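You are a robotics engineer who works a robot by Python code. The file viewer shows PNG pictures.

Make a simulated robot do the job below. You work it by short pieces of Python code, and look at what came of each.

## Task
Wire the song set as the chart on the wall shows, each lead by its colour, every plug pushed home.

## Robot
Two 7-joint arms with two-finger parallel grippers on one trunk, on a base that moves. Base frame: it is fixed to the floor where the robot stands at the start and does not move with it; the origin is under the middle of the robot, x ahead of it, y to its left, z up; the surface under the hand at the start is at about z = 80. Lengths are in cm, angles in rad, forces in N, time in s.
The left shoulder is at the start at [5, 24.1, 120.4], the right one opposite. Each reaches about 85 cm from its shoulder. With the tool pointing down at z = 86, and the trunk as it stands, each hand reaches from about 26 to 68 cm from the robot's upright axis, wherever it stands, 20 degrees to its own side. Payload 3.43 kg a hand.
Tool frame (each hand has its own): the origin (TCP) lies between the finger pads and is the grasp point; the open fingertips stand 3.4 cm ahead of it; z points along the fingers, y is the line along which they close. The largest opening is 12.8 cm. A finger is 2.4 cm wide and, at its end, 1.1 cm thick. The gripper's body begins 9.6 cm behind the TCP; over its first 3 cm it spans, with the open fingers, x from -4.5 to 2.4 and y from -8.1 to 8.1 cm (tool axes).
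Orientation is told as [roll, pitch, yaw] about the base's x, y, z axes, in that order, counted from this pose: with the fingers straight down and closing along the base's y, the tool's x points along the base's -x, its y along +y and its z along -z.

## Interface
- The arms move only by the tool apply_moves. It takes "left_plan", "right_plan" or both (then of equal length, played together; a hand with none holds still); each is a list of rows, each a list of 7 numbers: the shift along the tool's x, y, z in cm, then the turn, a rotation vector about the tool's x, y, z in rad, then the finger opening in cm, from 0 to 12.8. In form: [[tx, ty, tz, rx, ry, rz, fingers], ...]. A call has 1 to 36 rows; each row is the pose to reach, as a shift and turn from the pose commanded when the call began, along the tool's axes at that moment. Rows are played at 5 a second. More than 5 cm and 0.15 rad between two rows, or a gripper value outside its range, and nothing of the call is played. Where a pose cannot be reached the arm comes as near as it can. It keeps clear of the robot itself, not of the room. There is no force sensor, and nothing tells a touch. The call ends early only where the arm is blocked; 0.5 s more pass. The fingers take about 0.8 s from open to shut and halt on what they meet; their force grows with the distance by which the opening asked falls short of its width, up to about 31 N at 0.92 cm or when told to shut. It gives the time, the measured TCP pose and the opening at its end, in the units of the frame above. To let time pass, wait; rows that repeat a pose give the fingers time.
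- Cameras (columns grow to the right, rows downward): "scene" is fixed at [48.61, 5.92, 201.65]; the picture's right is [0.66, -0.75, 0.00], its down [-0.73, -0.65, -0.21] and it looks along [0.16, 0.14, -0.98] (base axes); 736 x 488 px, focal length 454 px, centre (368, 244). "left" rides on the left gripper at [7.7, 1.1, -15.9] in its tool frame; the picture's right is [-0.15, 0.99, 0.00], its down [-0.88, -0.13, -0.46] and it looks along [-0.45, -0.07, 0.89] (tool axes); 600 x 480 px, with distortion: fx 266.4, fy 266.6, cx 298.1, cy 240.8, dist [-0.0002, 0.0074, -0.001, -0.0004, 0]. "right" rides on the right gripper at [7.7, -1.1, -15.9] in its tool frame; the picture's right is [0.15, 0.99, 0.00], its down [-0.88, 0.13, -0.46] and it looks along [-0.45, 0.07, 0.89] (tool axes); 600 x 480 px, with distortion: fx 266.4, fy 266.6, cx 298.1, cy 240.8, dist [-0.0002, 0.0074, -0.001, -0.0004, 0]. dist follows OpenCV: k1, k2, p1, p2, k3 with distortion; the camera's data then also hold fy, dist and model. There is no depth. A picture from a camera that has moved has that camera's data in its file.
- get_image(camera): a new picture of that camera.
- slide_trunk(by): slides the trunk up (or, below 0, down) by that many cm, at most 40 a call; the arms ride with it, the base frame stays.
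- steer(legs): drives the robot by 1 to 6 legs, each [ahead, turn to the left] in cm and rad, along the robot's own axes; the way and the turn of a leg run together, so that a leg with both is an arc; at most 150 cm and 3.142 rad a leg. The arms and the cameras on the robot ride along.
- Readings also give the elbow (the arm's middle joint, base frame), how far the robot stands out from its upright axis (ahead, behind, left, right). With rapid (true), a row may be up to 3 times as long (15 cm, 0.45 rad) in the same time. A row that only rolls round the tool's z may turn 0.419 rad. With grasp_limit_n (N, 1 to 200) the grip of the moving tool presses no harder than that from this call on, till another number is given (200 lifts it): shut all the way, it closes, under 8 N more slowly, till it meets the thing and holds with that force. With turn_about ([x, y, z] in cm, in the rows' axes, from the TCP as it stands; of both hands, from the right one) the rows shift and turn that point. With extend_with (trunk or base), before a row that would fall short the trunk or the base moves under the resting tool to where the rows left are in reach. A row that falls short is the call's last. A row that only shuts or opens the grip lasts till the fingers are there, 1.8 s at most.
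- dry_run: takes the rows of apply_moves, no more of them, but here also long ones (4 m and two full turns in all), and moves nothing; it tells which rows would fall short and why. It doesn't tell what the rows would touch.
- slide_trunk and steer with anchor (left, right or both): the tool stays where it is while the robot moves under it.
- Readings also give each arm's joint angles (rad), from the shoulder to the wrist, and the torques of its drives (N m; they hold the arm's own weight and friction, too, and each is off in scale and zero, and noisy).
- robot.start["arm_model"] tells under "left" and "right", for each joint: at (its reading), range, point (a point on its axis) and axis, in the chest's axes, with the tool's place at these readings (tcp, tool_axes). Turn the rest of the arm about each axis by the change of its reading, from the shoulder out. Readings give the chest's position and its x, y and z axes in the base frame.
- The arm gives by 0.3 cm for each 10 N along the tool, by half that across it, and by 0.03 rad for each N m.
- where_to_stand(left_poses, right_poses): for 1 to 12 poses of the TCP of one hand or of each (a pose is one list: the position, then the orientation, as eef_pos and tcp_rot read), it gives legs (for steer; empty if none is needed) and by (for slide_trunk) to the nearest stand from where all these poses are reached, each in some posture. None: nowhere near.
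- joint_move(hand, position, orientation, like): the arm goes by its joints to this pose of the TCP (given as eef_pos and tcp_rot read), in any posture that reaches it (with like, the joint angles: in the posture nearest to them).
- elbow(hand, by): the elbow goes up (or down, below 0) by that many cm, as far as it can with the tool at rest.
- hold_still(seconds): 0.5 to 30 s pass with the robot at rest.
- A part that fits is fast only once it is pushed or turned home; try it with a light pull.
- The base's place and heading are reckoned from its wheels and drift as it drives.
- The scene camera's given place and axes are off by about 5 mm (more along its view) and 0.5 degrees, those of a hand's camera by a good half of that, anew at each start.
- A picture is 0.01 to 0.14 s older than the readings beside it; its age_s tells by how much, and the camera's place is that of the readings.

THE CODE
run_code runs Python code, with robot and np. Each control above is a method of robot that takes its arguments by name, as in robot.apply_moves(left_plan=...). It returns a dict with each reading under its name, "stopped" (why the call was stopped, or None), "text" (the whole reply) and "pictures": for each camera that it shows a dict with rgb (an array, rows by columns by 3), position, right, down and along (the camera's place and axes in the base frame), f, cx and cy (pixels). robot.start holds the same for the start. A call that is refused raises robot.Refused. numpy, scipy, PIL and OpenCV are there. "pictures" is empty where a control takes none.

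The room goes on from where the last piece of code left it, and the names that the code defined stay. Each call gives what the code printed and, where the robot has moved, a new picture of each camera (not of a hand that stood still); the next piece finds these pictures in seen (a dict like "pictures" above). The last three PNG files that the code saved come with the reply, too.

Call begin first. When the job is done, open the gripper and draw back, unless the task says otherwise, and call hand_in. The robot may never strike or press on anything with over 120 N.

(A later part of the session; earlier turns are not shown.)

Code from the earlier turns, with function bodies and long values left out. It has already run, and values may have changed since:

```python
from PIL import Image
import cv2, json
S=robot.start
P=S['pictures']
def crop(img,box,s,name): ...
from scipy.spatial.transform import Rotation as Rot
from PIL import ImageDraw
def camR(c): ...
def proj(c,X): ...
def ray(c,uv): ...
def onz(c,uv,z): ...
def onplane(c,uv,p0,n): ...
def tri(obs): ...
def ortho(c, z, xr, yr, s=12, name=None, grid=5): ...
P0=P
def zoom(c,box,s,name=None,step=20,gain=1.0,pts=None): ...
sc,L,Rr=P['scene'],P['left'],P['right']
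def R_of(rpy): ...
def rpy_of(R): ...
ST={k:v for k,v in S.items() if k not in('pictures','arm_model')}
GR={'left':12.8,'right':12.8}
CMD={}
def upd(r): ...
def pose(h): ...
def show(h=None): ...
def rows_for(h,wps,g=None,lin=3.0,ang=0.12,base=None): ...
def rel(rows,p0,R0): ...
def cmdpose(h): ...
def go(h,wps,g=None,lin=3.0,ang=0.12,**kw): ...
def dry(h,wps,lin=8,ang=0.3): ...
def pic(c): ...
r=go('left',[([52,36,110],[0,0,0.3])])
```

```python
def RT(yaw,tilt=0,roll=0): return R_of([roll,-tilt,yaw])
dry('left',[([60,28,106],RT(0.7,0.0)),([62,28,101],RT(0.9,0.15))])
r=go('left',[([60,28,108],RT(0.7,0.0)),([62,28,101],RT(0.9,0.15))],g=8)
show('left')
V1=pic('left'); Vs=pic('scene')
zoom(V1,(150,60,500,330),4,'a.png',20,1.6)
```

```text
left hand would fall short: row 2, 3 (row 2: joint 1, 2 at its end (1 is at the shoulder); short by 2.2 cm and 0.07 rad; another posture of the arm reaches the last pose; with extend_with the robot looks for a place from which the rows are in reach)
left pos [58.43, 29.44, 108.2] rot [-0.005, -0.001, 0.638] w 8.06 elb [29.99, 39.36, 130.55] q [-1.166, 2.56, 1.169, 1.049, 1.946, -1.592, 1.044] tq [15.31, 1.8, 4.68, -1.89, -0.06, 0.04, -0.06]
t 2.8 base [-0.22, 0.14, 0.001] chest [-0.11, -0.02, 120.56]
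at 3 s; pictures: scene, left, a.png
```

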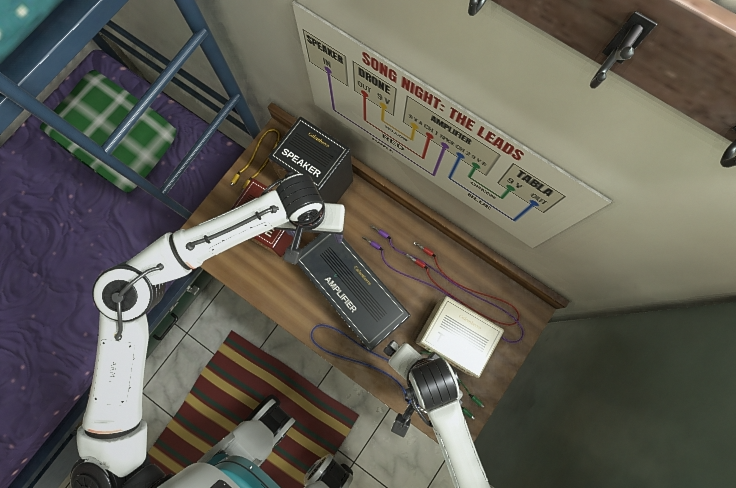

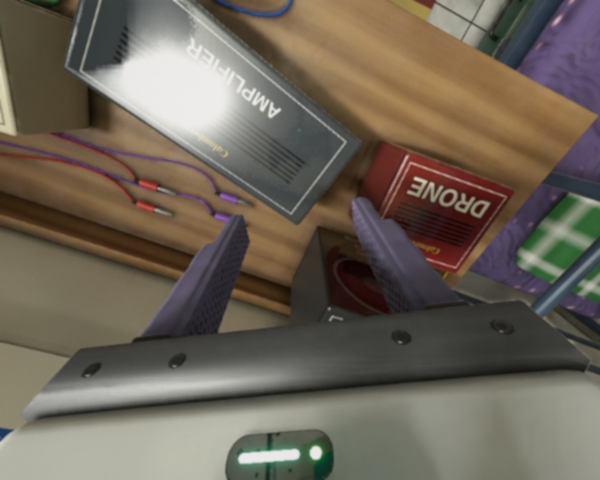

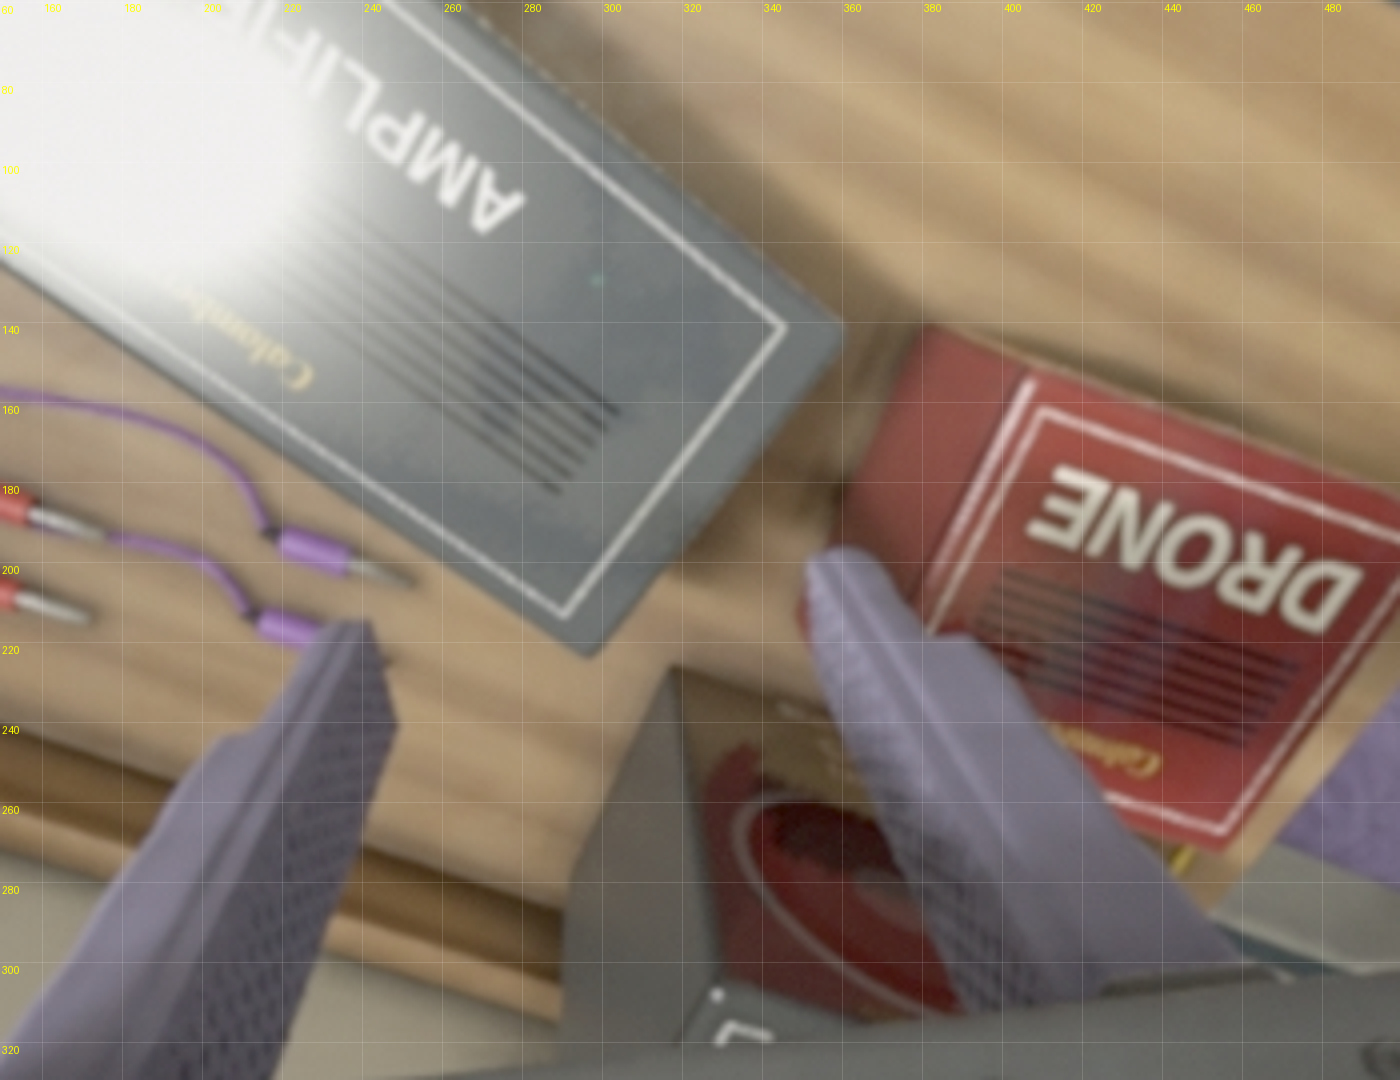

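```python
from scipy.optimize import least_squares
AM=S['arm_model']
def fk(h,q,chest=None):
    m=AM[h]; R=np.eye(3); t=np.zeros(3); pts=[]; axs=[]
    for i in range(7):
        p=np.array(m['point'][i]); a=np.array(m['axis'][i]); a=a/np.linalg.norm(a)
        pts.append(R@p+t); axs.append(R@a)
        Ri=Rot.from_rotvec(a*(q[i]-m['at'][i])).as_matrix()
        t=R@(p-Ri@p)+t; R=R@Ri
    c=np.array(ST['chest position']) if chest is None else np.array(chest)
    A=np.array(ST['chest axes']).T
    return A@(R@np.array(m['tcp'])+t)+c, A@R@np.array(m['tool_axes']).T, np.array(pts)@A.T+c, np.array(axs)@A.T
for h in AM:
    p,R,pts,_=fk(h,ST[h+'_joint angles']); print(p,rpy_of(R),ST[h+'_eef_pos'],pts[3],ST[h+'_elbow'])
def ik(h,p,R,q0,chest=None,w=0.02):
    rg=np.array(AM[h]['range']); q0=np.clip(q0,rg[:,0]+.02,rg[:,1]-.02)
    def f(q):
        pp,RR,_,_=fk(h,q,chest)
        return np.r_[(pp-p)/5,Rot.from_matrix(R.T@RR).as_rotvec()*4,w*(q-q0)]
    s=least_squares(f,q0,bounds=(rg[:,0]+.01,rg[:,1]-.01))
    pp,RR,pts,_=fk(h,s.x,chest)
    return s.x,np.linalg.norm(pp-p),pts[3]
rng=np.random.default_rng(0)
def iks(h,p,R,chest=None,n=25):
    rg=np.array(AM[h]['range']); out=[]
    for i in range(n):
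        q,e,el=ik(h,np.array(p,float),R,rng.uniform(rg[:,0],rg[:,1]),chest)
        if e<0.2:
            out.append((np.min(np.minimum(q-rg[:,0],rg[:,1]-q)),q,el))
    out.sort(key=lambda a:-a[0])
    for m,q,el in out[:8]: print(round(m,2),q,el)
    return out
print('L at amp'); o=iks('left',[46,25,87],RT(0))
print('L high'); o=iks('left',[45,35,108],RT(0))
print('R at tabla'); o=iks('right',[53,-10,87],RT(0))
```

```text
[ 58.305  29.464 108.326] [-0.004 -0.001  0.64 ] [58.43, 29.44, 108.2] [ 29.931  39.596 130.433] [29.99, 39.36, 130.55]
[ 50.461  -5.076 107.569] [-0.    -0.001 -0.   ] [50.58, -5.05, 107.46] [ 35.262 -29.905 123.665] [35.46, -29.97, 123.52]
L at amp
0.51 [ 1.69   0.815 -2.054  1.743 -1.555  1.168 -2.237] [ 27.369  45.46  122.33 ]
0.51 [ 1.211  0.868 -1.409  1.743 -1.818  1.498 -2.276] [ 25.156  46.483 113.276]
0.45 [ 1.117  0.854 -1.283  1.743 -1.869  1.56  -2.294] [ 24.734  46.217 111.511]
0.36 [ 0.993  0.822 -1.113  1.744  1.197 -1.646  0.818] [ 24.144  45.594 109.066]
0.22 [ 0.814  0.737 -0.854  1.744  1.059 -1.789  0.75 ] [ 23.217  43.824 105.07 ]
0.11 [ 0.703  0.647 -0.673  1.744  0.936 -1.897  0.677] [ 22.548  41.794 102.121]
0.11 [ 0.7    0.644 -0.668  1.743 -2.21   1.9   -2.467] [ 22.537  41.72  102.039]
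0.01 [ 0.616  0.541 -0.513  1.744  0.795 -1.997  0.585] [21.963 39.224 99.472]
L high
0.37 [ 2.156  1.062 -1.988  1.711 -1.286  1.635 -2.542] [ 19.246  50.286 129.097]
0.2 [ 1.791  1.094 -1.509  1.712  1.711 -1.811  0.638] [ 20.469  50.725 124.18 ]
0.14 [ 2.459  0.94  -2.428  1.712  2.035 -1.441  0.523] [ 18.241  48.375 134.6  ]
0.13 [ 1.658  1.084 -1.334  1.712  1.659 -1.875  0.646] [ 20.985  50.598 122.438]
0.01 [ 2.534 -0.222  2.556  1.711  0.562  1.066  2.44 ] [ 23.647  18.354 144.637]
0.01 [ 1.433  1.039 -1.031  1.711 -1.584  1.997 -2.491] [ 22.057  49.951 119.217]
0.01 [ 2.382 -0.391  2.308  1.712  0.837  1.214  2.246] [ 25.974  13.653 140.831]
0.01 [ 2.382 -0.391  2.308  1.712  0.837  1.214  2.246] [ 25.976  13.653 140.829]
R at tabla
0.47 [ 1.678  0.274 -2.092  1.292  1.827 -1.134  0.933] [ 35.14  -30.849 122.847]
0.31 [ 1.767  0.215 -2.255  1.292 -1.158  1.032 -2.248] [ 35.171 -29.236 125.297]
0.07 [ 0.855  0.103 -0.654  1.292  0.581 -1.936  0.635] [ 29.312 -26.093 101.458]
0.02 [ 0.799  0.018 -0.512  1.292  0.407 -1.986  0.535] [ 28.344 -23.693 100.191]
0.01 [ 1.906  0.063 -2.556  1.292 -0.795  0.856 -2.395] [ 34.726 -24.965 129.198]
0.01 [ 1.906  0.063 -2.556  1.291 -0.795  0.857 -2.395] [ 34.727 -24.964 129.194]
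0.01 [ 0.785 -0.009 -0.471  1.292  0.353 -1.997  0.503] [ 28.06  -22.934  99.899]
0.01 [ 0.703 -0.391  0.057  1.292 -0.367 -1.994  0.06 ] [ 24.983 -12.407  99.969]
at 3 s; pictures: none, as the robot has not moved
```

```python
r=go('left',[([42,36,114],RT(0.0))],g=8); show('left')
q0=np.array(ST['left_joint angles'])
qt,e,el=ik('left',np.array([42,30,106.]),RT(0),np.array([1.9,0.9,-1.9,1.7,1.7,-1.5,0.7])); print(qt,e,el)
for t in np.linspace(0,1,11):
    p,R,pts,_=fk('left',q0+(qt-q0)*t); print(p,pts[3],pts[5],R[:,2])
```

```text
left pos [42.04, 35.88, 114.27] rot [0.002, -0.006, -0.009] w 8.06 elb [16.59, 50.97, 131.46] q [-0.726, 2.058, 1.047, 1.737, 1.967, -1.747, 0.578] tq [8.48, 6.64, 5.47, -2.22, -0.03, -0.17, -0.04]
t 4.6 base [-0.21, 0.14, 0.001] chest [0.07, -0.07, 120.55]
[ 2.032  1.075 -1.843  1.911  1.819 -1.628  0.813] 0.00017307709986196727 [ 20.027  50.402 127.384]
[ 42.081  35.924 114.419] [ 16.473  50.629 131.882] [ 41.926  35.864 138.019] [ 0.006  0.003 -1.   ]
[ 40.025  41.301 114.526] [ 12.051  52.21  131.647] [ 39.256  41.183 138.113] [ 0.032  0.005 -0.999]
[ 37.888  44.846 113.246] [  8.523  53.488 129.844] [ 36.73   45.773 136.799] [ 0.049 -0.039 -0.998]
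[ 36.455  46.215 110.885] [  6.396  54.407 126.998] [ 35.039  48.932 134.285] [ 0.06  -0.115 -0.992]
[ 36.145  45.425 108.146] [  5.928  54.93  123.792] [ 34.67   50.197 131.212] [ 0.062 -0.202 -0.977]
[ 36.874  42.849 105.787] [  7.086  55.044 120.956] [ 35.655  49.423 128.42 ] [ 0.051 -0.278 -0.959]
[ 38.186  39.151 104.292] [  9.546  54.755 119.138] [ 37.551  46.791 126.612] [ 0.027 -0.324 -0.946]
[ 39.548  35.182 103.748] [ 12.757  54.094 118.806] [ 39.639  42.786 126.089] [-0.004 -0.322 -0.947]
[ 40.63   31.84  103.955] [ 16.033  53.11  120.164] [ 41.251  38.114 126.698] [-0.027 -0.266 -0.964]
[ 41.405  29.923 104.7  ] [ 18.664  51.859 123.136] [ 42.031  33.589 128.005] [-0.027 -0.155 -0.988]
[ 42.  30. 106.] [ 20.027  50.402 127.384] [ 41.995  30.005 129.6  ] [-0. -0. -1.]
at 5 s; pictures: scene, left
```

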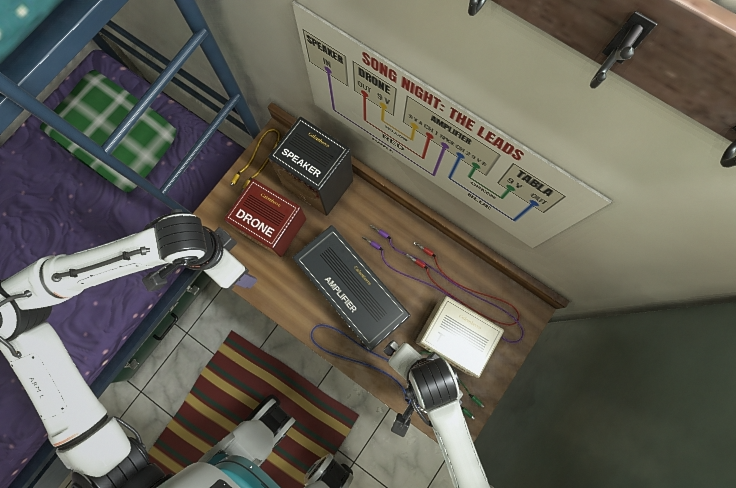

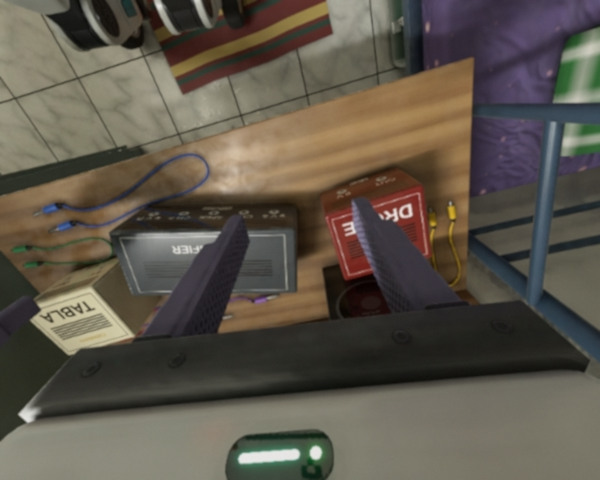

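```python
V2=seen['left']
qt,e,el=ik('left',np.array([42,30,110.]),RT(0),qt); print(qt,e,el)
r=upd(robot.joint_move(hand='left',position=[42,30,110],orientation=[0,0,0],like=list(map(float,qt)))); CMD.pop('left',None)
show('left')
dry('left',[([42,22,100],RT(-0.1,0.3)),([42,20,92],RT(-0.13,0.5))])
```

```text
[ 2.096  1.051 -1.804  1.863  1.882 -1.714  0.803] 5.170146739063924e-05 [ 20.075  49.988 128.727]
left pos [42.07, 30.03, 110.04] rot [0.0, 0.002, 0.003] w 8.06 elb [20.53, 50.11, 127.69] q [2.012, 1.054, -1.698, 1.859, 1.855, -1.758, 0.82] tq [9.99, -2.64, 5.75, -1.56, -0.2, -0.15, 0.01]
t 10.1 base [-0.21, 0.14, 0.001] chest [-0.0, -0.01, 120.63]
every row is in reach
at 10 s; pictures: scene, left
```

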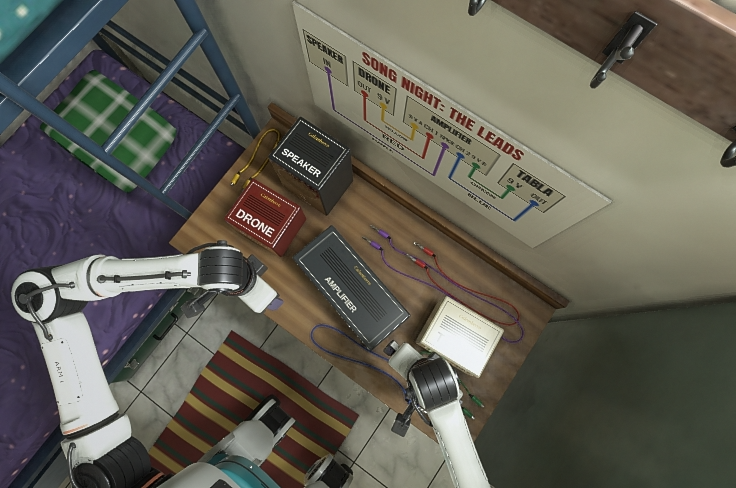

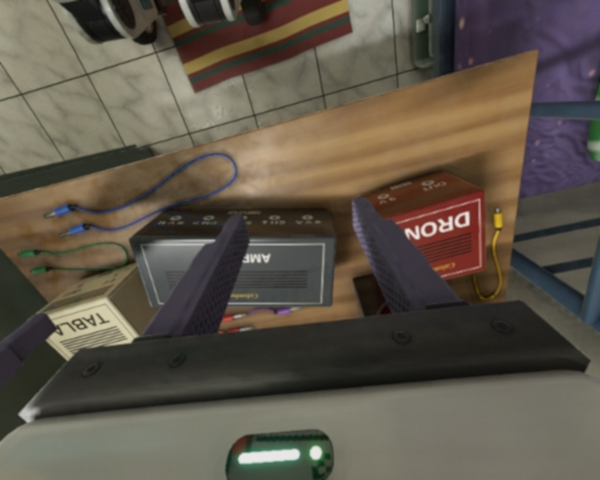

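```python
r=go('left',[([42,22,100],RT(-0.1,0.3)),([44,20,92],RT(-0.13,0.55))],g=12.8); show('left')
V3=pic('left')
def rect(c,p0,yaw,ur,zr,s=40,name=None,gain=1.3,grid=1):
    # view of vertical face through p0 with heading yaw (normal), u to the left
    t=np.array([-np.sin(yaw),np.cos(yaw),0])
    us=np.arange(ur[1],ur[0],-1/s); zs=np.arange(zr[1],zr[0],-1/s)
    Z,U=np.meshgrid(zs,us,indexing='ij')
    Pw=np.array([p0[0],p0[1],0])+U[...,None]*t+Z[...,None]*np.array([0,0,1.])
    uv=proj(c,Pw).astype(np.float32)
    im=cv2.remap(c['rgb'],uv[...,0],uv[...,1],cv2.INTER_CUBIC)
    im=(255*(im/255.)**(1/gain)).astype(np.uint8)
    im=Image.fromarray(im); d=ImageDraw.Draw(im,'RGBA')
    if grid:
        for z in np.arange(np.ceil(zr[0]/grid)*grid,zr[1],grid):
            r=(zr[1]-z)*s; d.line([(0,r),(im.width,r)],fill=(255,255,255,30)); d.text((2,r),'%g'%z,fill=(255,255,0,255))
        for y in np.arange(np.ceil(ur[0]/grid)*grid,ur[1],grid):
            r=(ur[1]-y)*s; d.line([(r,0),(r,im.height)],fill=(255,255,255,30)); d.text((r,2),'%g'%y,fill=(255,255,0,255))
    if name: im.save(name)
    return im
rect(V3,[49.6,19],-0.137,(-17,17),(78,93),40,'a.png')
```

```text
left pos [43.96, 19.89, 91.87] rot [0.001, -0.55, -0.13] w 12.79 elb [23.24, 49.42, 120.31] q [1.634, 1.004, -1.962, 2.32, 0.796, -1.152, 1.403] tq [9.43, 0.55, 5.57, 1.31, -0.55, 0.14, -0.09]
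t 12.1 base [-0.21, 0.14, 0.001] chest [0.08, -0.01, 119.94]
at 12 s; pictures: scene, left, a.png
```

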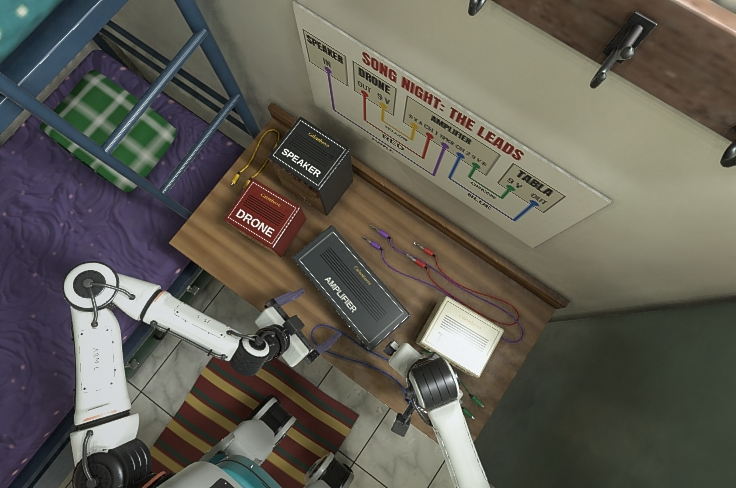

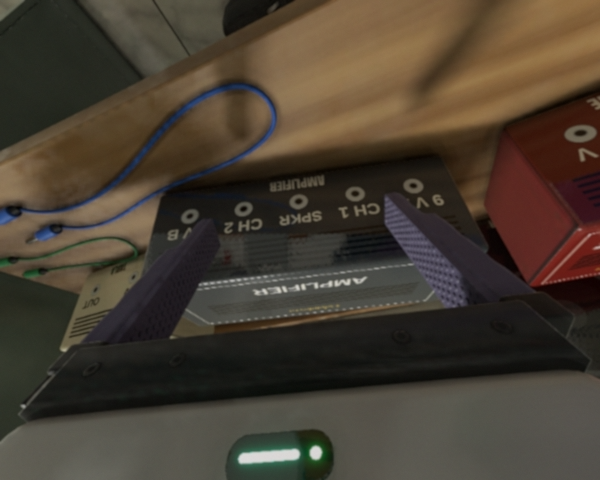

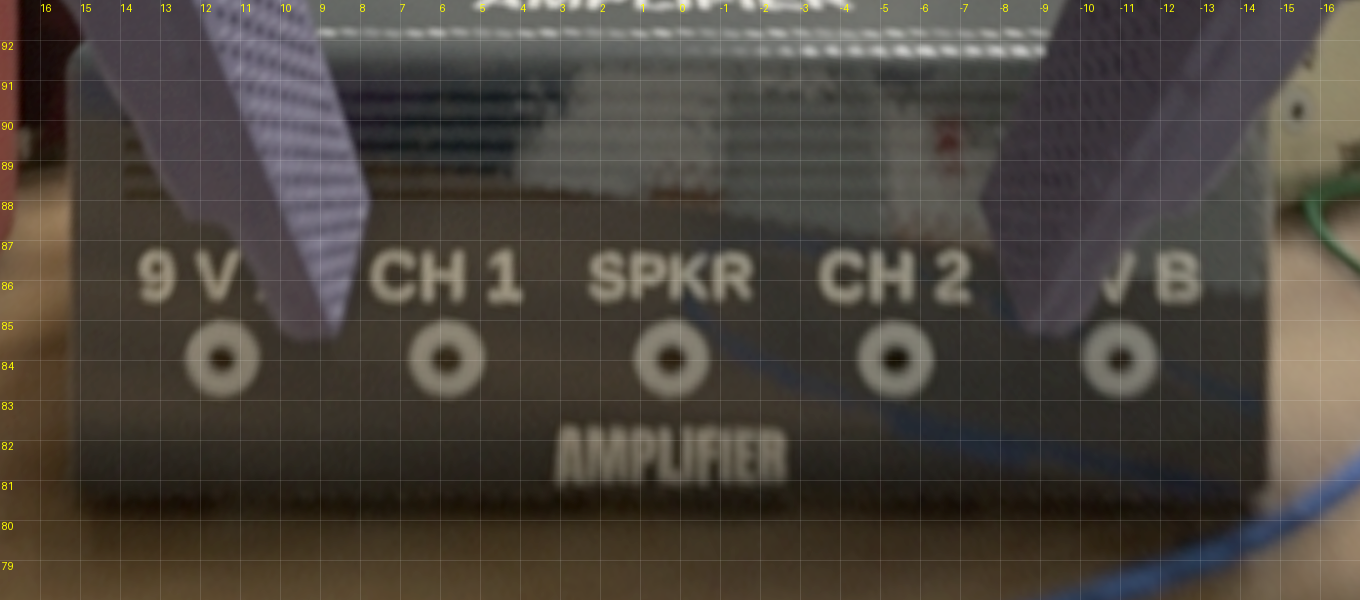

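```python
n=np.array([np.cos(.11),np.sin(.11),0])
print(onplane(P0['right'],(552,289),[67.2,37.8,80],n))
r=go('left',[([41,32,94],RT(0,0.5)),([42,44,93],RT(0.17,0.5))],g=12.8); show('left')
V4=pic('left')
rect(V4,[49.0,46.5],0.17,(-10,10),(78,94),40,'a.png')
wp=[([44,40,104],RT(0.3,0.2)),([58,32,104],RT(0.7,0.0)),([63,32,101],RT(0.9,0.05))]
dry('left',wp)
```

```text
[66.385 45.179 83.248]
left pos [41.91, 44.22, 92.88] rot [-0.001, -0.499, 0.166] w 12.79 elb [4.41, 55.53, 119.38] q [1.651, 1.662, -1.874, 2.162, 1.079, -1.016, 0.812] tq [5.04, 0.06, 6.2, 0.62, -0.36, 0.27, -0.02]
t 14.6 base [-0.21, 0.14, 0.001] chest [0.08, -0.02, 119.94]
every row is in reach
at 15 s; pictures: scene, left, a.png
```

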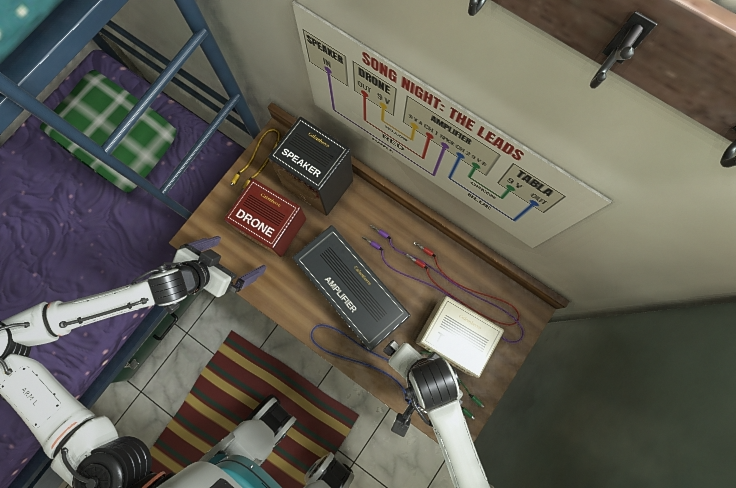

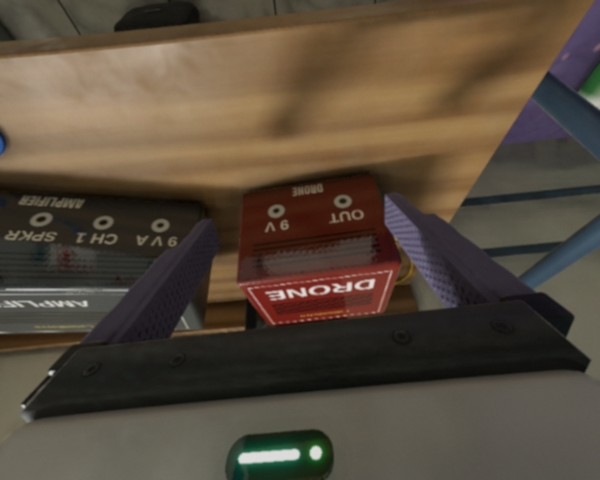

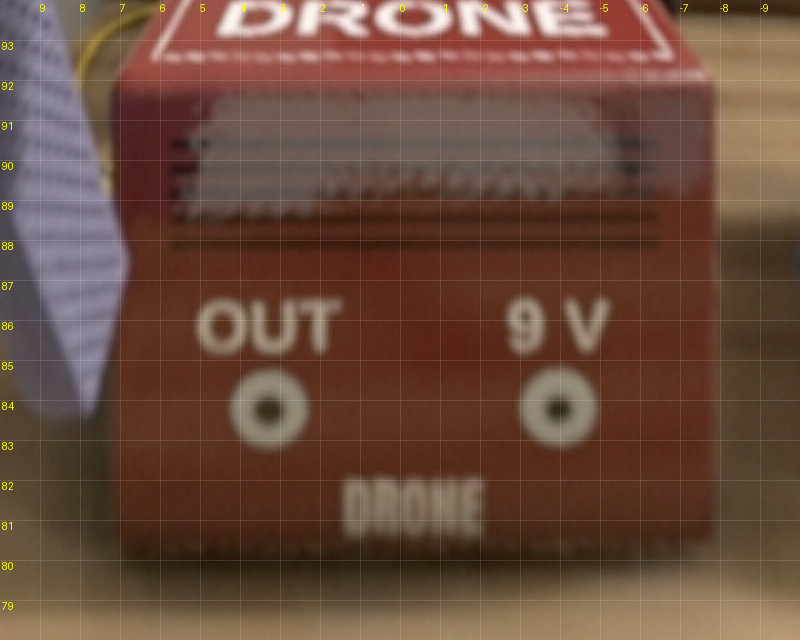

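```python
r=go('left',[([44,36,102],RT(0.2,0.3)),([58,32,104],RT(0.7,0.0)),([62,33,102],RT(0.95,0.0))],g=12.8); show('left')
V5=pic('left')
rect(V5,[66.4,45],0.11,(-10,10),(78,102),40,'a.png',1.8)
ortho(V5,92,(44,72),(28,62),30,'b.png',grid=2)
```

```text
left pos [61.78, 32.88, 101.97] rot [0.0, -0.001, 0.947] w 12.79 elb [32.37, 38.26, 124.4] q [1.745, 0.531, -1.763, 0.785, 1.749, -1.604, 1.19] tq [15.73, 0.06, 4.1, -0.53, -0.2, 0.04, -0.03]
t 17.6 base [-0.21, 0.14, 0.001] chest [-0.11, 0.01, 119.79]
at 18 s; pictures: scene, left, a.png, b.png
```

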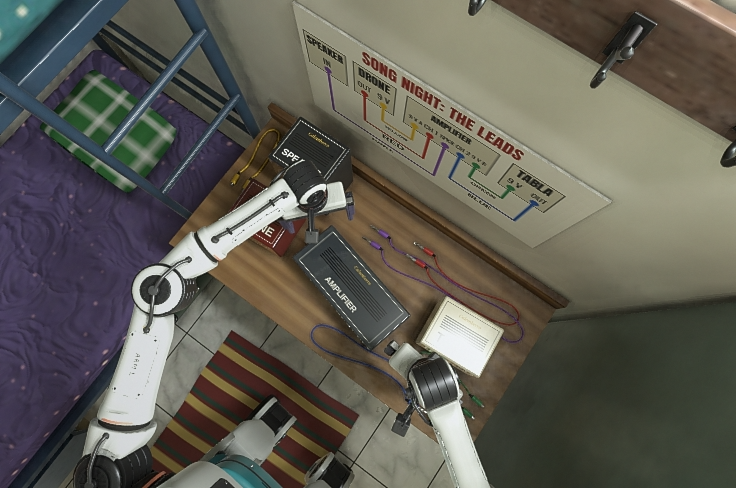

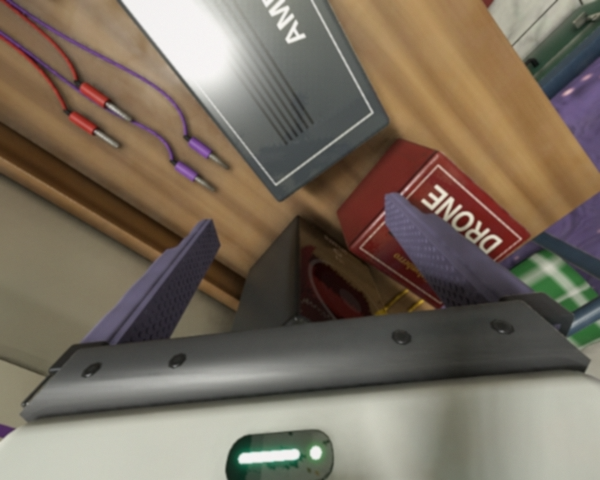

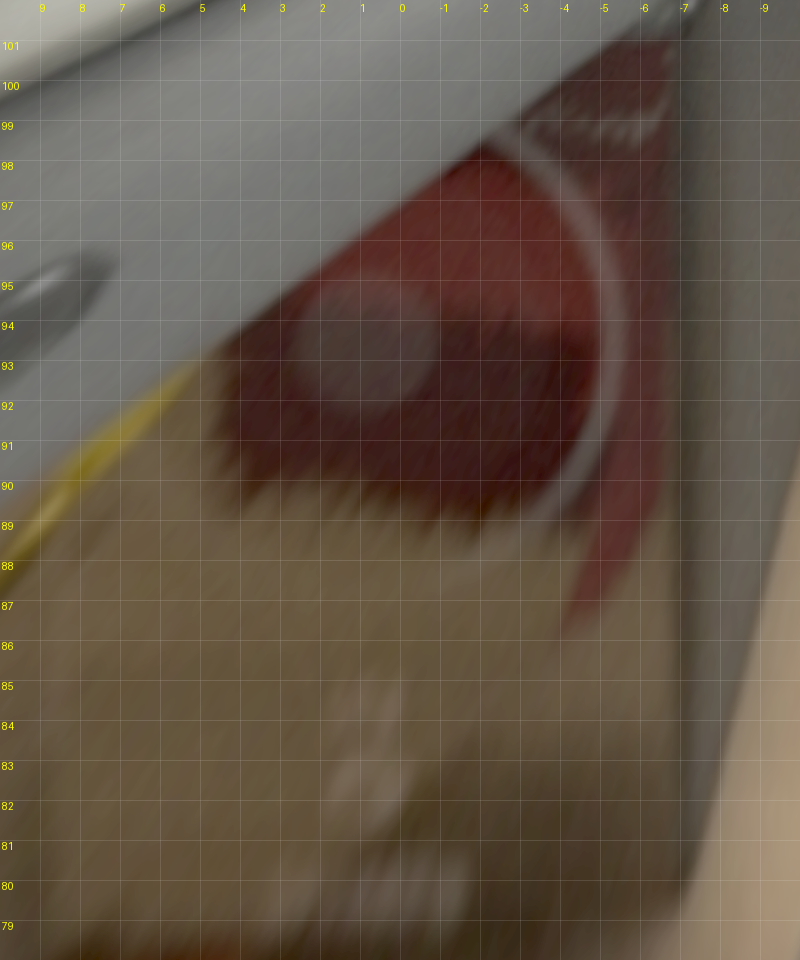

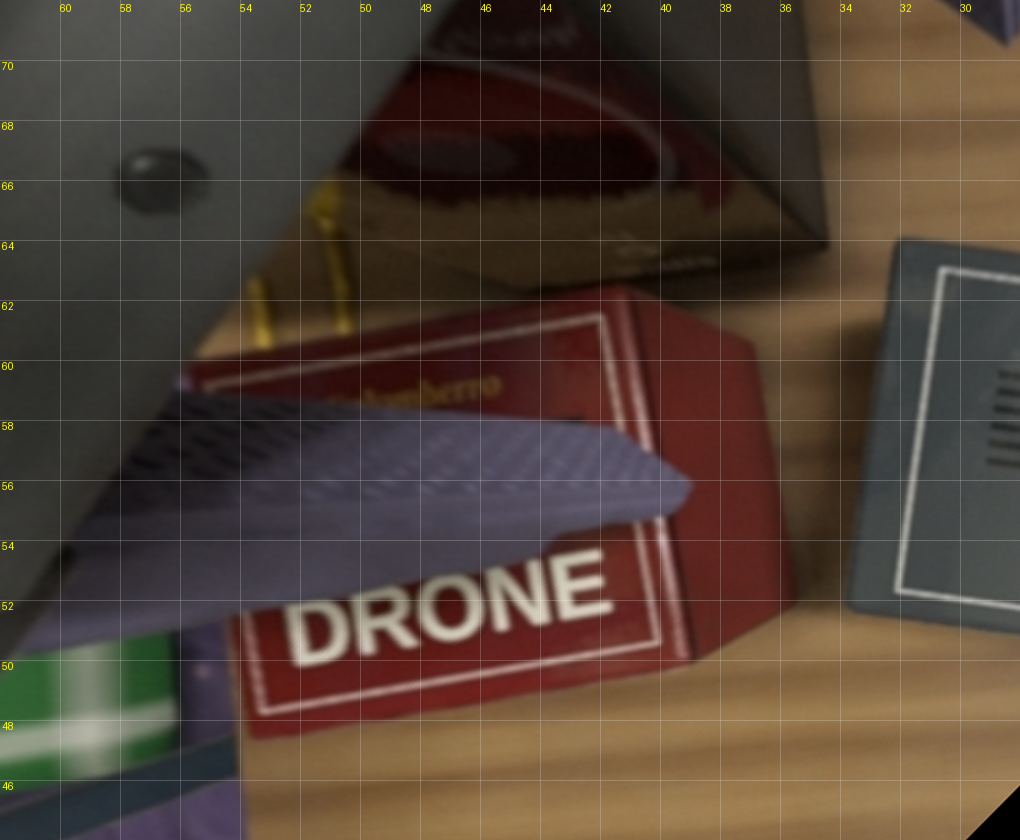

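```python
from scipy.special import erf
import pickle,time
def snap(h):
    r=upd(robot.get_image(camera=h)); c=dict(r['pictures'][h])
    if h!='scene':
        c['hand']=h; c['tp']=np.array(ST[h+'_eef_pos'],float); c['tR']=R_of(ST[h+'_tcp_rot'])
    return c
r=robot.get_image(camera='left'); print(r.keys())
def ringfit(c,X,yaw,s=25,search=0.6,rad=1.3,dbg=False):
    t=np.array([-np.sin(yaw),np.cos(yaw),0]); z=np.array([0,0,1.])
    g=c['rgb'].astype(np.float32).mean(2)
    X=np.array(X,float)
    def patch(X,ext):
        a=np.arange(-int(ext*s),int(ext*s)+1)/s; Z,U=np.meshgrid(a,a,indexing='ij')
        uv=proj(c,X+U[...,None]*t+Z[...,None]*z).astype(np.float32)
        return cv2.remap(g,uv[...,0],uv[...,1],cv2.INTER_CUBIC),U,Z,uv
    uv0=proj(c,X)
    if not(15<uv0[0]<585 and 15<uv0[1]<465): return None
    im,U,Z,_=patch(X,rad+search)
    a=np.arange(-int(1.2*s),int(1.2*s)+1)/s; r=np.hypot(*np.meshgrid(a,a))
    T=cv2.GaussianBlur(((r<0.95)&(r>0.35)).astype(np.float32),(0,0),2.5)
    m=cv2.matchTemplate(im,T,cv2.TM_CCOEFF_NORMED); j,i=np.unravel_index(m.argmax(),m.shape)
    X=X+t*(i-(m.shape[1]-1)/2)/s+z*(j-(m.shape[0]-1)/2)/s
    im,U,Z,_=patch(X,rad); mk=np.hypot(U,Z)<rad; y=im[mk];U=U[mk];Z=Z[mk]
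    def f(p,ret=False):
        du,dz=U-p[0],Z-p[1]; r=np.hypot(du,dz)+1e-6
        sg=np.sqrt((p[2]*du/r)**2+(p[3]*dz/r)**2)+1e-3
        A=np.stack([np.ones_like(r),U,Z,.5*(1-erf((r-p[4])/sg)),.5*(1-erf((r-p[5])/sg))],1)
        k=np.linalg.lstsq(A,y,rcond=None)[0]
        return (k if ret else A@k-y)
    so=least_squares(f,[0,0,.15,.2,.95,.35],bounds=([-.4,-.4,.03,.03,.8,.2],[.4,.4,.5,.6,1.1,.5]))
    k=f(so.x,True); q=np.sqrt(np.mean(so.fun**2))/abs(k[3])
    X=X+t*so.x[0]+z*so.x[1]
    return dict(uv=proj(c,X),X=X,q=q,m=m.max(),ro=so.x[4],ri=so.x[5])
def facepts(p0,yaw,us,z=84): return [np.array([p0[0]-np.sin(yaw)*u,p0[1]+np.cos(yaw)*u,z]) for u in us]
SK={}; YAW={}
for n,X in zip(['9VA','CH1','SPKR','CH2','9VB'],facepts([49.6,19],-0.137,[11.45,5.85,.25,-5.35,-10.95])): SK[n]=X; YAW[n]=-0.137
for n,X in zip(['dOUT','d9V'],facepts([48.8,46.5],0.17,[3.3,-3.95])): SK[n]=X; YAW[n]=0.17
for n in SK:
    for c in (V3,V4): 
        f=ringfit(c,SK[n],YAW[n]); print(n,f and {k:np.round(v,3) for k,v in f.items()})
```

```text
dict_keys(['stopped', 'text', 'taken', 'pictures'])
9VA {'uv': array([412.805, 185.374]), 'X': array([51.165, 30.349, 84.043]), 'q': np.float64(0.042), 'm': np.float32(0.985), 'ro': np.float64(0.915), 'ri': np.float64(0.32)}
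9VA {'uv': array([159.97 , 224.923]), 'X': array([51.107, 29.932, 84.185]), 'q': np.float64(0.036), 'm': np.float32(0.986), 'ro': np.float64(0.906), 'ri': np.float64(0.31)}
CH1 {'uv': array([354.72 , 193.326]), 'X': array([50.398, 24.786, 84.038]), 'q': np.float64(0.039), 'm': np.float32(0.983), 'ro': np.float64(0.929), 'ri': np.float64(0.369)}
CH1 {'uv': array([102.897, 222.104]), 'X': array([50.348, 24.425, 84.195]), 'q': np.float64(0.036), 'm': np.float32(0.984), 'ro': np.float64(0.911), 'ri': np.float64(0.358)}
SPKR {'uv': array([298.148, 201.044]), 'X': array([49.63 , 19.221, 84.035]), 'q': np.float64(0.042), 'm': np.float32(0.983), 'ro': np.float64(0.924), 'ri': np.float64(0.358)}
SPKR {'uv': array([ 40.816, 218.874]), 'X': array([49.589, 18.917, 84.191]), 'q': np.float64(0.042), 'm': np.float32(0.978), 'ro': np.float64(0.903), 'ri': np.float64(0.364)}
CH2 {'uv': array([243.127, 208.527]), 'X': array([48.865, 13.666, 84.032]), 'q': np.float64(0.034), 'm': np.float32(0.984), 'ro': np.float64(0.923), 'ri': np.float64(0.35)}
CH2 None
9VB {'uv': array([189.436, 215.751]), 'X': array([48.098,  8.108, 84.023]), 'q': np.float64(0.033), 'm': np.float32(0.98), 'ro': np.float64(0.916), 'ri': np.float64(0.314)}
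9VB None
dOUT None
dOUT {'uv': array([342.329, 200.712]), 'X': array([48.255, 49.674, 83.943]), 'q': np.float64(0.038), 'm': np.float32(0.988), 'ro': np.float64(0.934), 'ri': np.float64(0.363)}
d9V {'uv': array([580.008, 132.908]), 'X': array([49.358, 43.252, 83.99 ]), 'q': np.float64(0.092), 'm': np.float32(0.958), 'ro': np.float64(0.929), 'ri': np.float64(0.335)}
d9V {'uv': array([275.809, 210.434]), 'X': array([49.469, 42.602, 83.982]), 'q': np.float64(0.037), 'm': np.float32(0.991), 'ro': np.float64(0.93), 'ri': np.float64(0.314)}
at 18 s; pictures: none, as the robot has not moved
```

```python
def snap(h):
    c=dict(robot.get_image(camera=h)['pictures'][h])
    if h!='scene':
        c['hand']=h; c['tp'],c['tR']=pose(h)
    return c
def settle(t=0.5): return upd(robot.hold_still(seconds=t))
VL=[]
poses=[([50,28,104],RT(0.3,0.2)),([44,27,96],RT(0.5,0.3)),([43,27,89],RT(0.0,0.15)),([44,24,88],RT(-0.14,0.45)),([43,20,91],RT(-0.7,0.3)),
       ([45,20,92],RT(-0.14,0.4,0.4)),([45,24,92],RT(-0.14,0.4,-0.4)),([44,25,90],RT(0.55,0.35)),([49,25,98],RT(0,0.75)),([44,36,90],RT(0.1,0.3)),([42,36,92],RT(-0.5,0.2))]
dry('left',poses,15,0.5)
for i,wp in enumerate(poses):
    if i==8: go('left',[([43,25,98],RT(0.2,0.6))])
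    if i==9: go('left',[([43,28,98],RT(0.0,0.5))])
    r=go('left',[wp]); settle()
    c=snap('left'); VL.append(c)
    print(i,ST['left_eef_pos'],ST['left_elbow'],c['tR'].T@(c['position']-c['tp']), Rot.from_matrix(camR(c)@c['tR']).as_rotvec()*100)
    if r['stopped']: break
```

```text
every row is in reach
0 [49.92, 27.95, 103.9] [24.16, 47.79, 126.59] [  7.712   1.131 -15.8  ] [  35.094   40.468 -168.183]
1 [43.93, 27.08, 96.04] [22.88, 49.0, 123.69] [  7.785   1.289 -15.765] [  35.128   40.651 -168.268]
2 [43.04, 27.06, 88.9] [22.21, 49.84, 120.99] [  7.728   1.062 -15.836] [  35.158   40.637 -168.264]
3 [43.98, 23.95, 87.93] [21.14, 50.76, 119.69] [  7.748   1.202 -15.824] [  35.019   41.071 -168.172]
4 [42.84, 19.88, 91.04] [23.18, 49.43, 122.49] [  7.682   1.274 -15.75 ] [  34.982   40.445 -168.705]
5 [44.91, 19.8, 92.02] [31.47, 39.89, 122.55] [  7.792   1.144 -15.844] [  35.097   40.588 -168.255]
6 [45.03, 23.88, 92.0] [15.73, 53.42, 119.73] [  7.795   1.211 -15.914] [  34.984   40.61  -168.355]
7 [43.54, 24.75, 90.13] [25.64, 47.29, 121.53] [  7.564   1.118 -15.834] [  34.806   40.675 -168.391]
8 [48.9, 24.98, 97.89] [19.77, 51.29, 122.38] [  7.792   1.219 -15.898] [  34.72    40.581 -168.327]
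9 [43.79, 35.88, 90.06] [14.66, 53.6, 120.47] [  7.591   1.228 -15.802] [  35.027   40.456 -168.284]
10 [41.9, 36.04, 92.04] [13.03, 54.1, 121.25] [  7.598   1.085 -15.83 ] [  35.12    40.834 -168.265]
at 41 s; pictures: scene, left
```

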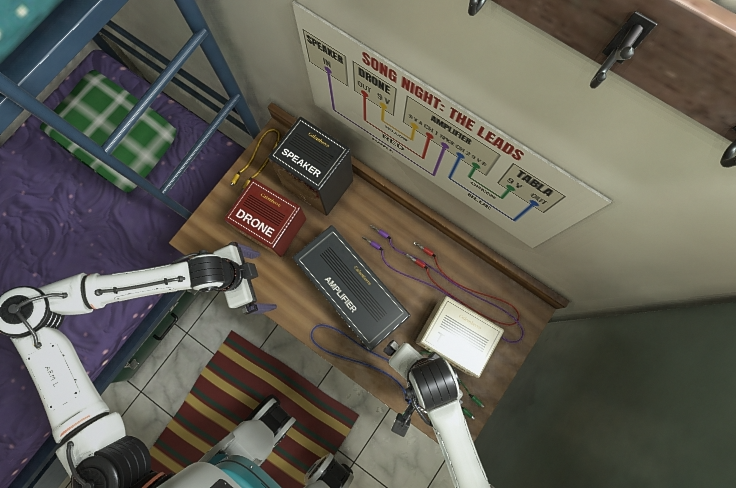

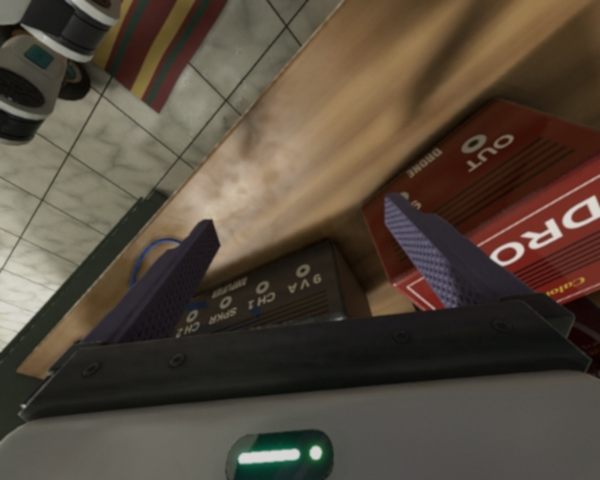

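```python
NOM={}
def setnom(h,V):
    NOM[h]=(np.mean([c['tR'].T@(c['position']-c['tp']) for c in V],0), Rot.from_matrix([c['tR'].T@camR(c).T for c in V]).mean().as_matrix())
setnom('left',VL); print(NOM['left'])
MNT={'left':NOM['left']}
def toolpose(c):
    h=c['hand']; t,Rm=NOM[h]; raw=c.get('raw',c)
    R2=camR(raw).T@Rm.T
    R=Rot.from_matrix([R2,c['tR']]).mean().as_matrix()
    p=(c['tp']+raw['position']-R@t)/2
    return p,R
def mk(c,p,R,mnt):
    d=dict(c); d['raw']=c.get('raw',c); Rc=R@mnt[1]
    d['position']=p+R@mnt[0]; d['right'],d['down'],d['along']=Rc.T
    d['p']=p; d['R']=R
    return d
def cal(c): return mk(c,*toolpose(c),MNT[c['hand']])
def detect(V,names):
    obs=[]
    for i,c in enumerate(V):
        cc=cal(c)
        for n in names:
            f=ringfit(cc,SK[n],YAW[n])
            if f and f['q']<0.075 and f['m']>0.93: obs.append((i,n,f['uv']))
    return obs
def bundle(V,obs,hands,sig=0.15):
    names=sorted({o[1] for o in obs}); TP=[toolpose(c) for c in V]
    nh=len(hands)
    def unpack(x):
        M=dict(MNT)
        for k,h in enumerate(hands):
            M[h]=(NOM[h][0]+x[6*k:6*k+3],NOM[h][1]@Rot.from_rotvec(x[6*k+3:6*k+6]).as_matrix())
        X=x[6*nh:6*nh+3*len(names)].reshape(-1,3); D=x[6*nh+3*len(names):].reshape(-1,6)
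        return M,X,D
    def f(x):
        M,X,D=unpack(x); res=[]
        C=[mk(c,p+d[:3],R@Rot.from_rotvec(d[3:]).as_matrix(),M[c['hand']]) for c,(p,R),d in zip(V,TP,D)]
        PX=[proj(c,X) for c in C]
        for i,n,uv in obs: res.append((PX[i][names.index(n)]-uv)/sig)
        return np.r_[np.ravel(res),(D/([.04]*3+[.0011]*3)).ravel(),x[:6*nh]/(([.3]*3+[.006]*3)*nh)]
    x0=np.r_[np.zeros(6*nh),np.ravel([SK[n] for n in names]),np.zeros(6*len(V))]
    s=least_squares(f,x0,loss='soft_l1',f_scale=2,x_scale='jac')
    M,X,D=unpack(s.x); sd=np.sqrt(np.diag(np.linalg.inv(s.jac.T@s.jac)))
    print('rms px',np.sqrt(np.mean(s.fun[:2*len(obs)]**2))*sig,'n',len(obs),'pose rms',D.std(0))
    print('mount',s.x[:6*nh],'sd',sd[:6*nh])
    for k,n in enumerate(names): print(n,X[k],sd[6*nh+3*k:6*nh+3*k+3])
    return M,dict(zip(names,X))
obs=detect(VL,list(SK)); print([(i,sum(o[0]==i for o in obs)) for i in range(len(VL))])
M,X=bundle(VL,obs,['left'])
MNT.update(M); SK.update(X)
```

```text
(array([  7.708,   1.179, -15.827]), array([[-0.148, -0.88 , -0.451],
       [ 0.989, -0.131, -0.067],
       [ 0.   , -0.456,  0.89 ]]))
[(0, 0), (1, 5), (2, 5), (3, 3), (4, 4), (5, 6), (6, 4), (7, 4), (8, 6), (9, 4), (10, 5)]
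rms px 0.030635927475232184 n 46 pose rms [0.03  0.036 0.04  0.    0.    0.   ]
mount [ 0.105 -0.029  0.485  0.001 -0.001 -0.   ] sd [0.054 0.06  0.072 0.001 0.002 0.002]
9VA [50.887 30.129 83.911] [0.046 0.049 0.079]
9VB [47.914  8.293 83.859] [0.069 0.062 0.089]
CH1 [50.141 24.681 83.901] [0.047 0.047 0.077]
CH2 [48.653 13.765 83.885] [0.059 0.052 0.082]
SPKR [49.397 19.222 83.891] [0.051 0.048 0.077]
d9V [48.997 42.627 83.971] [0.065 0.067 0.096]
dOUT [47.811 49.574 83.94 ] [0.066 0.073 0.109]
at 41 s; pictures: none, as the robot has not moved
```

```python
wp=[([40,36,104],RT(-0.8,0.1)),([38,38,106],RT(-1.8,0.2)),([33,40,106],RT(-2.5,0.45))]
dry('left',wp)
r=go('left',wp,g=12.8,ang=0.14); show('left')
```

```text
every row is in reach
left pos [32.99, 39.94, 105.89] rot [0.006, -0.454, -2.508] w 12.79 elb [12.71, 54.32, 122.87] q [1.881, 1.379, -1.723, 1.717, 2.054, -1.948, -2.063] tq [7.34, -2.65, 5.81, -0.23, 0.28, -0.27, 0.01]
t 45.6 base [-0.21, 0.14, 0.001] chest [0.09, -0.04, 120.65]
at 46 s; pictures: scene, left
```

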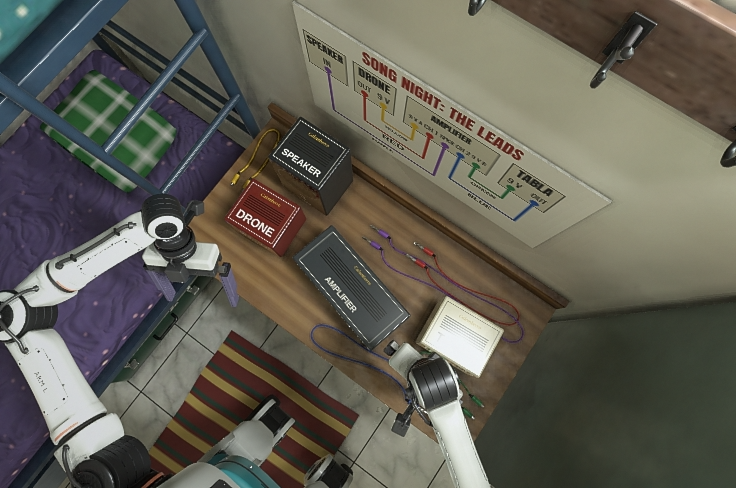

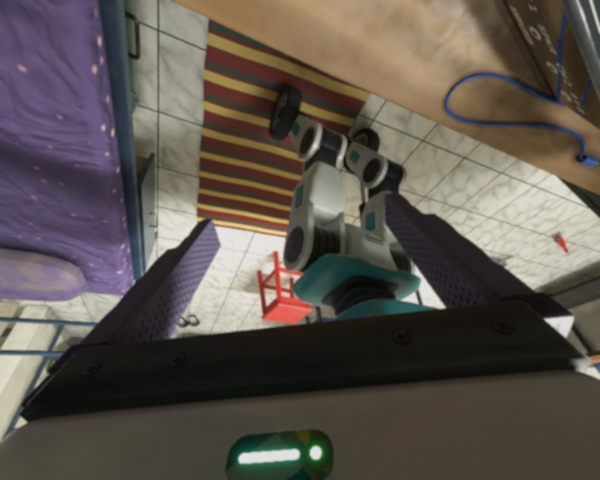

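```python
c=cal(snap('left'))
ortho(c,0,(-200,60),(-150,130),4,'a.png',grid=20)
zoom(c,(150,60,450,340),4,'b.png',20,1.2)
```

```text
at 46 s; pictures: a.png, b.png
```

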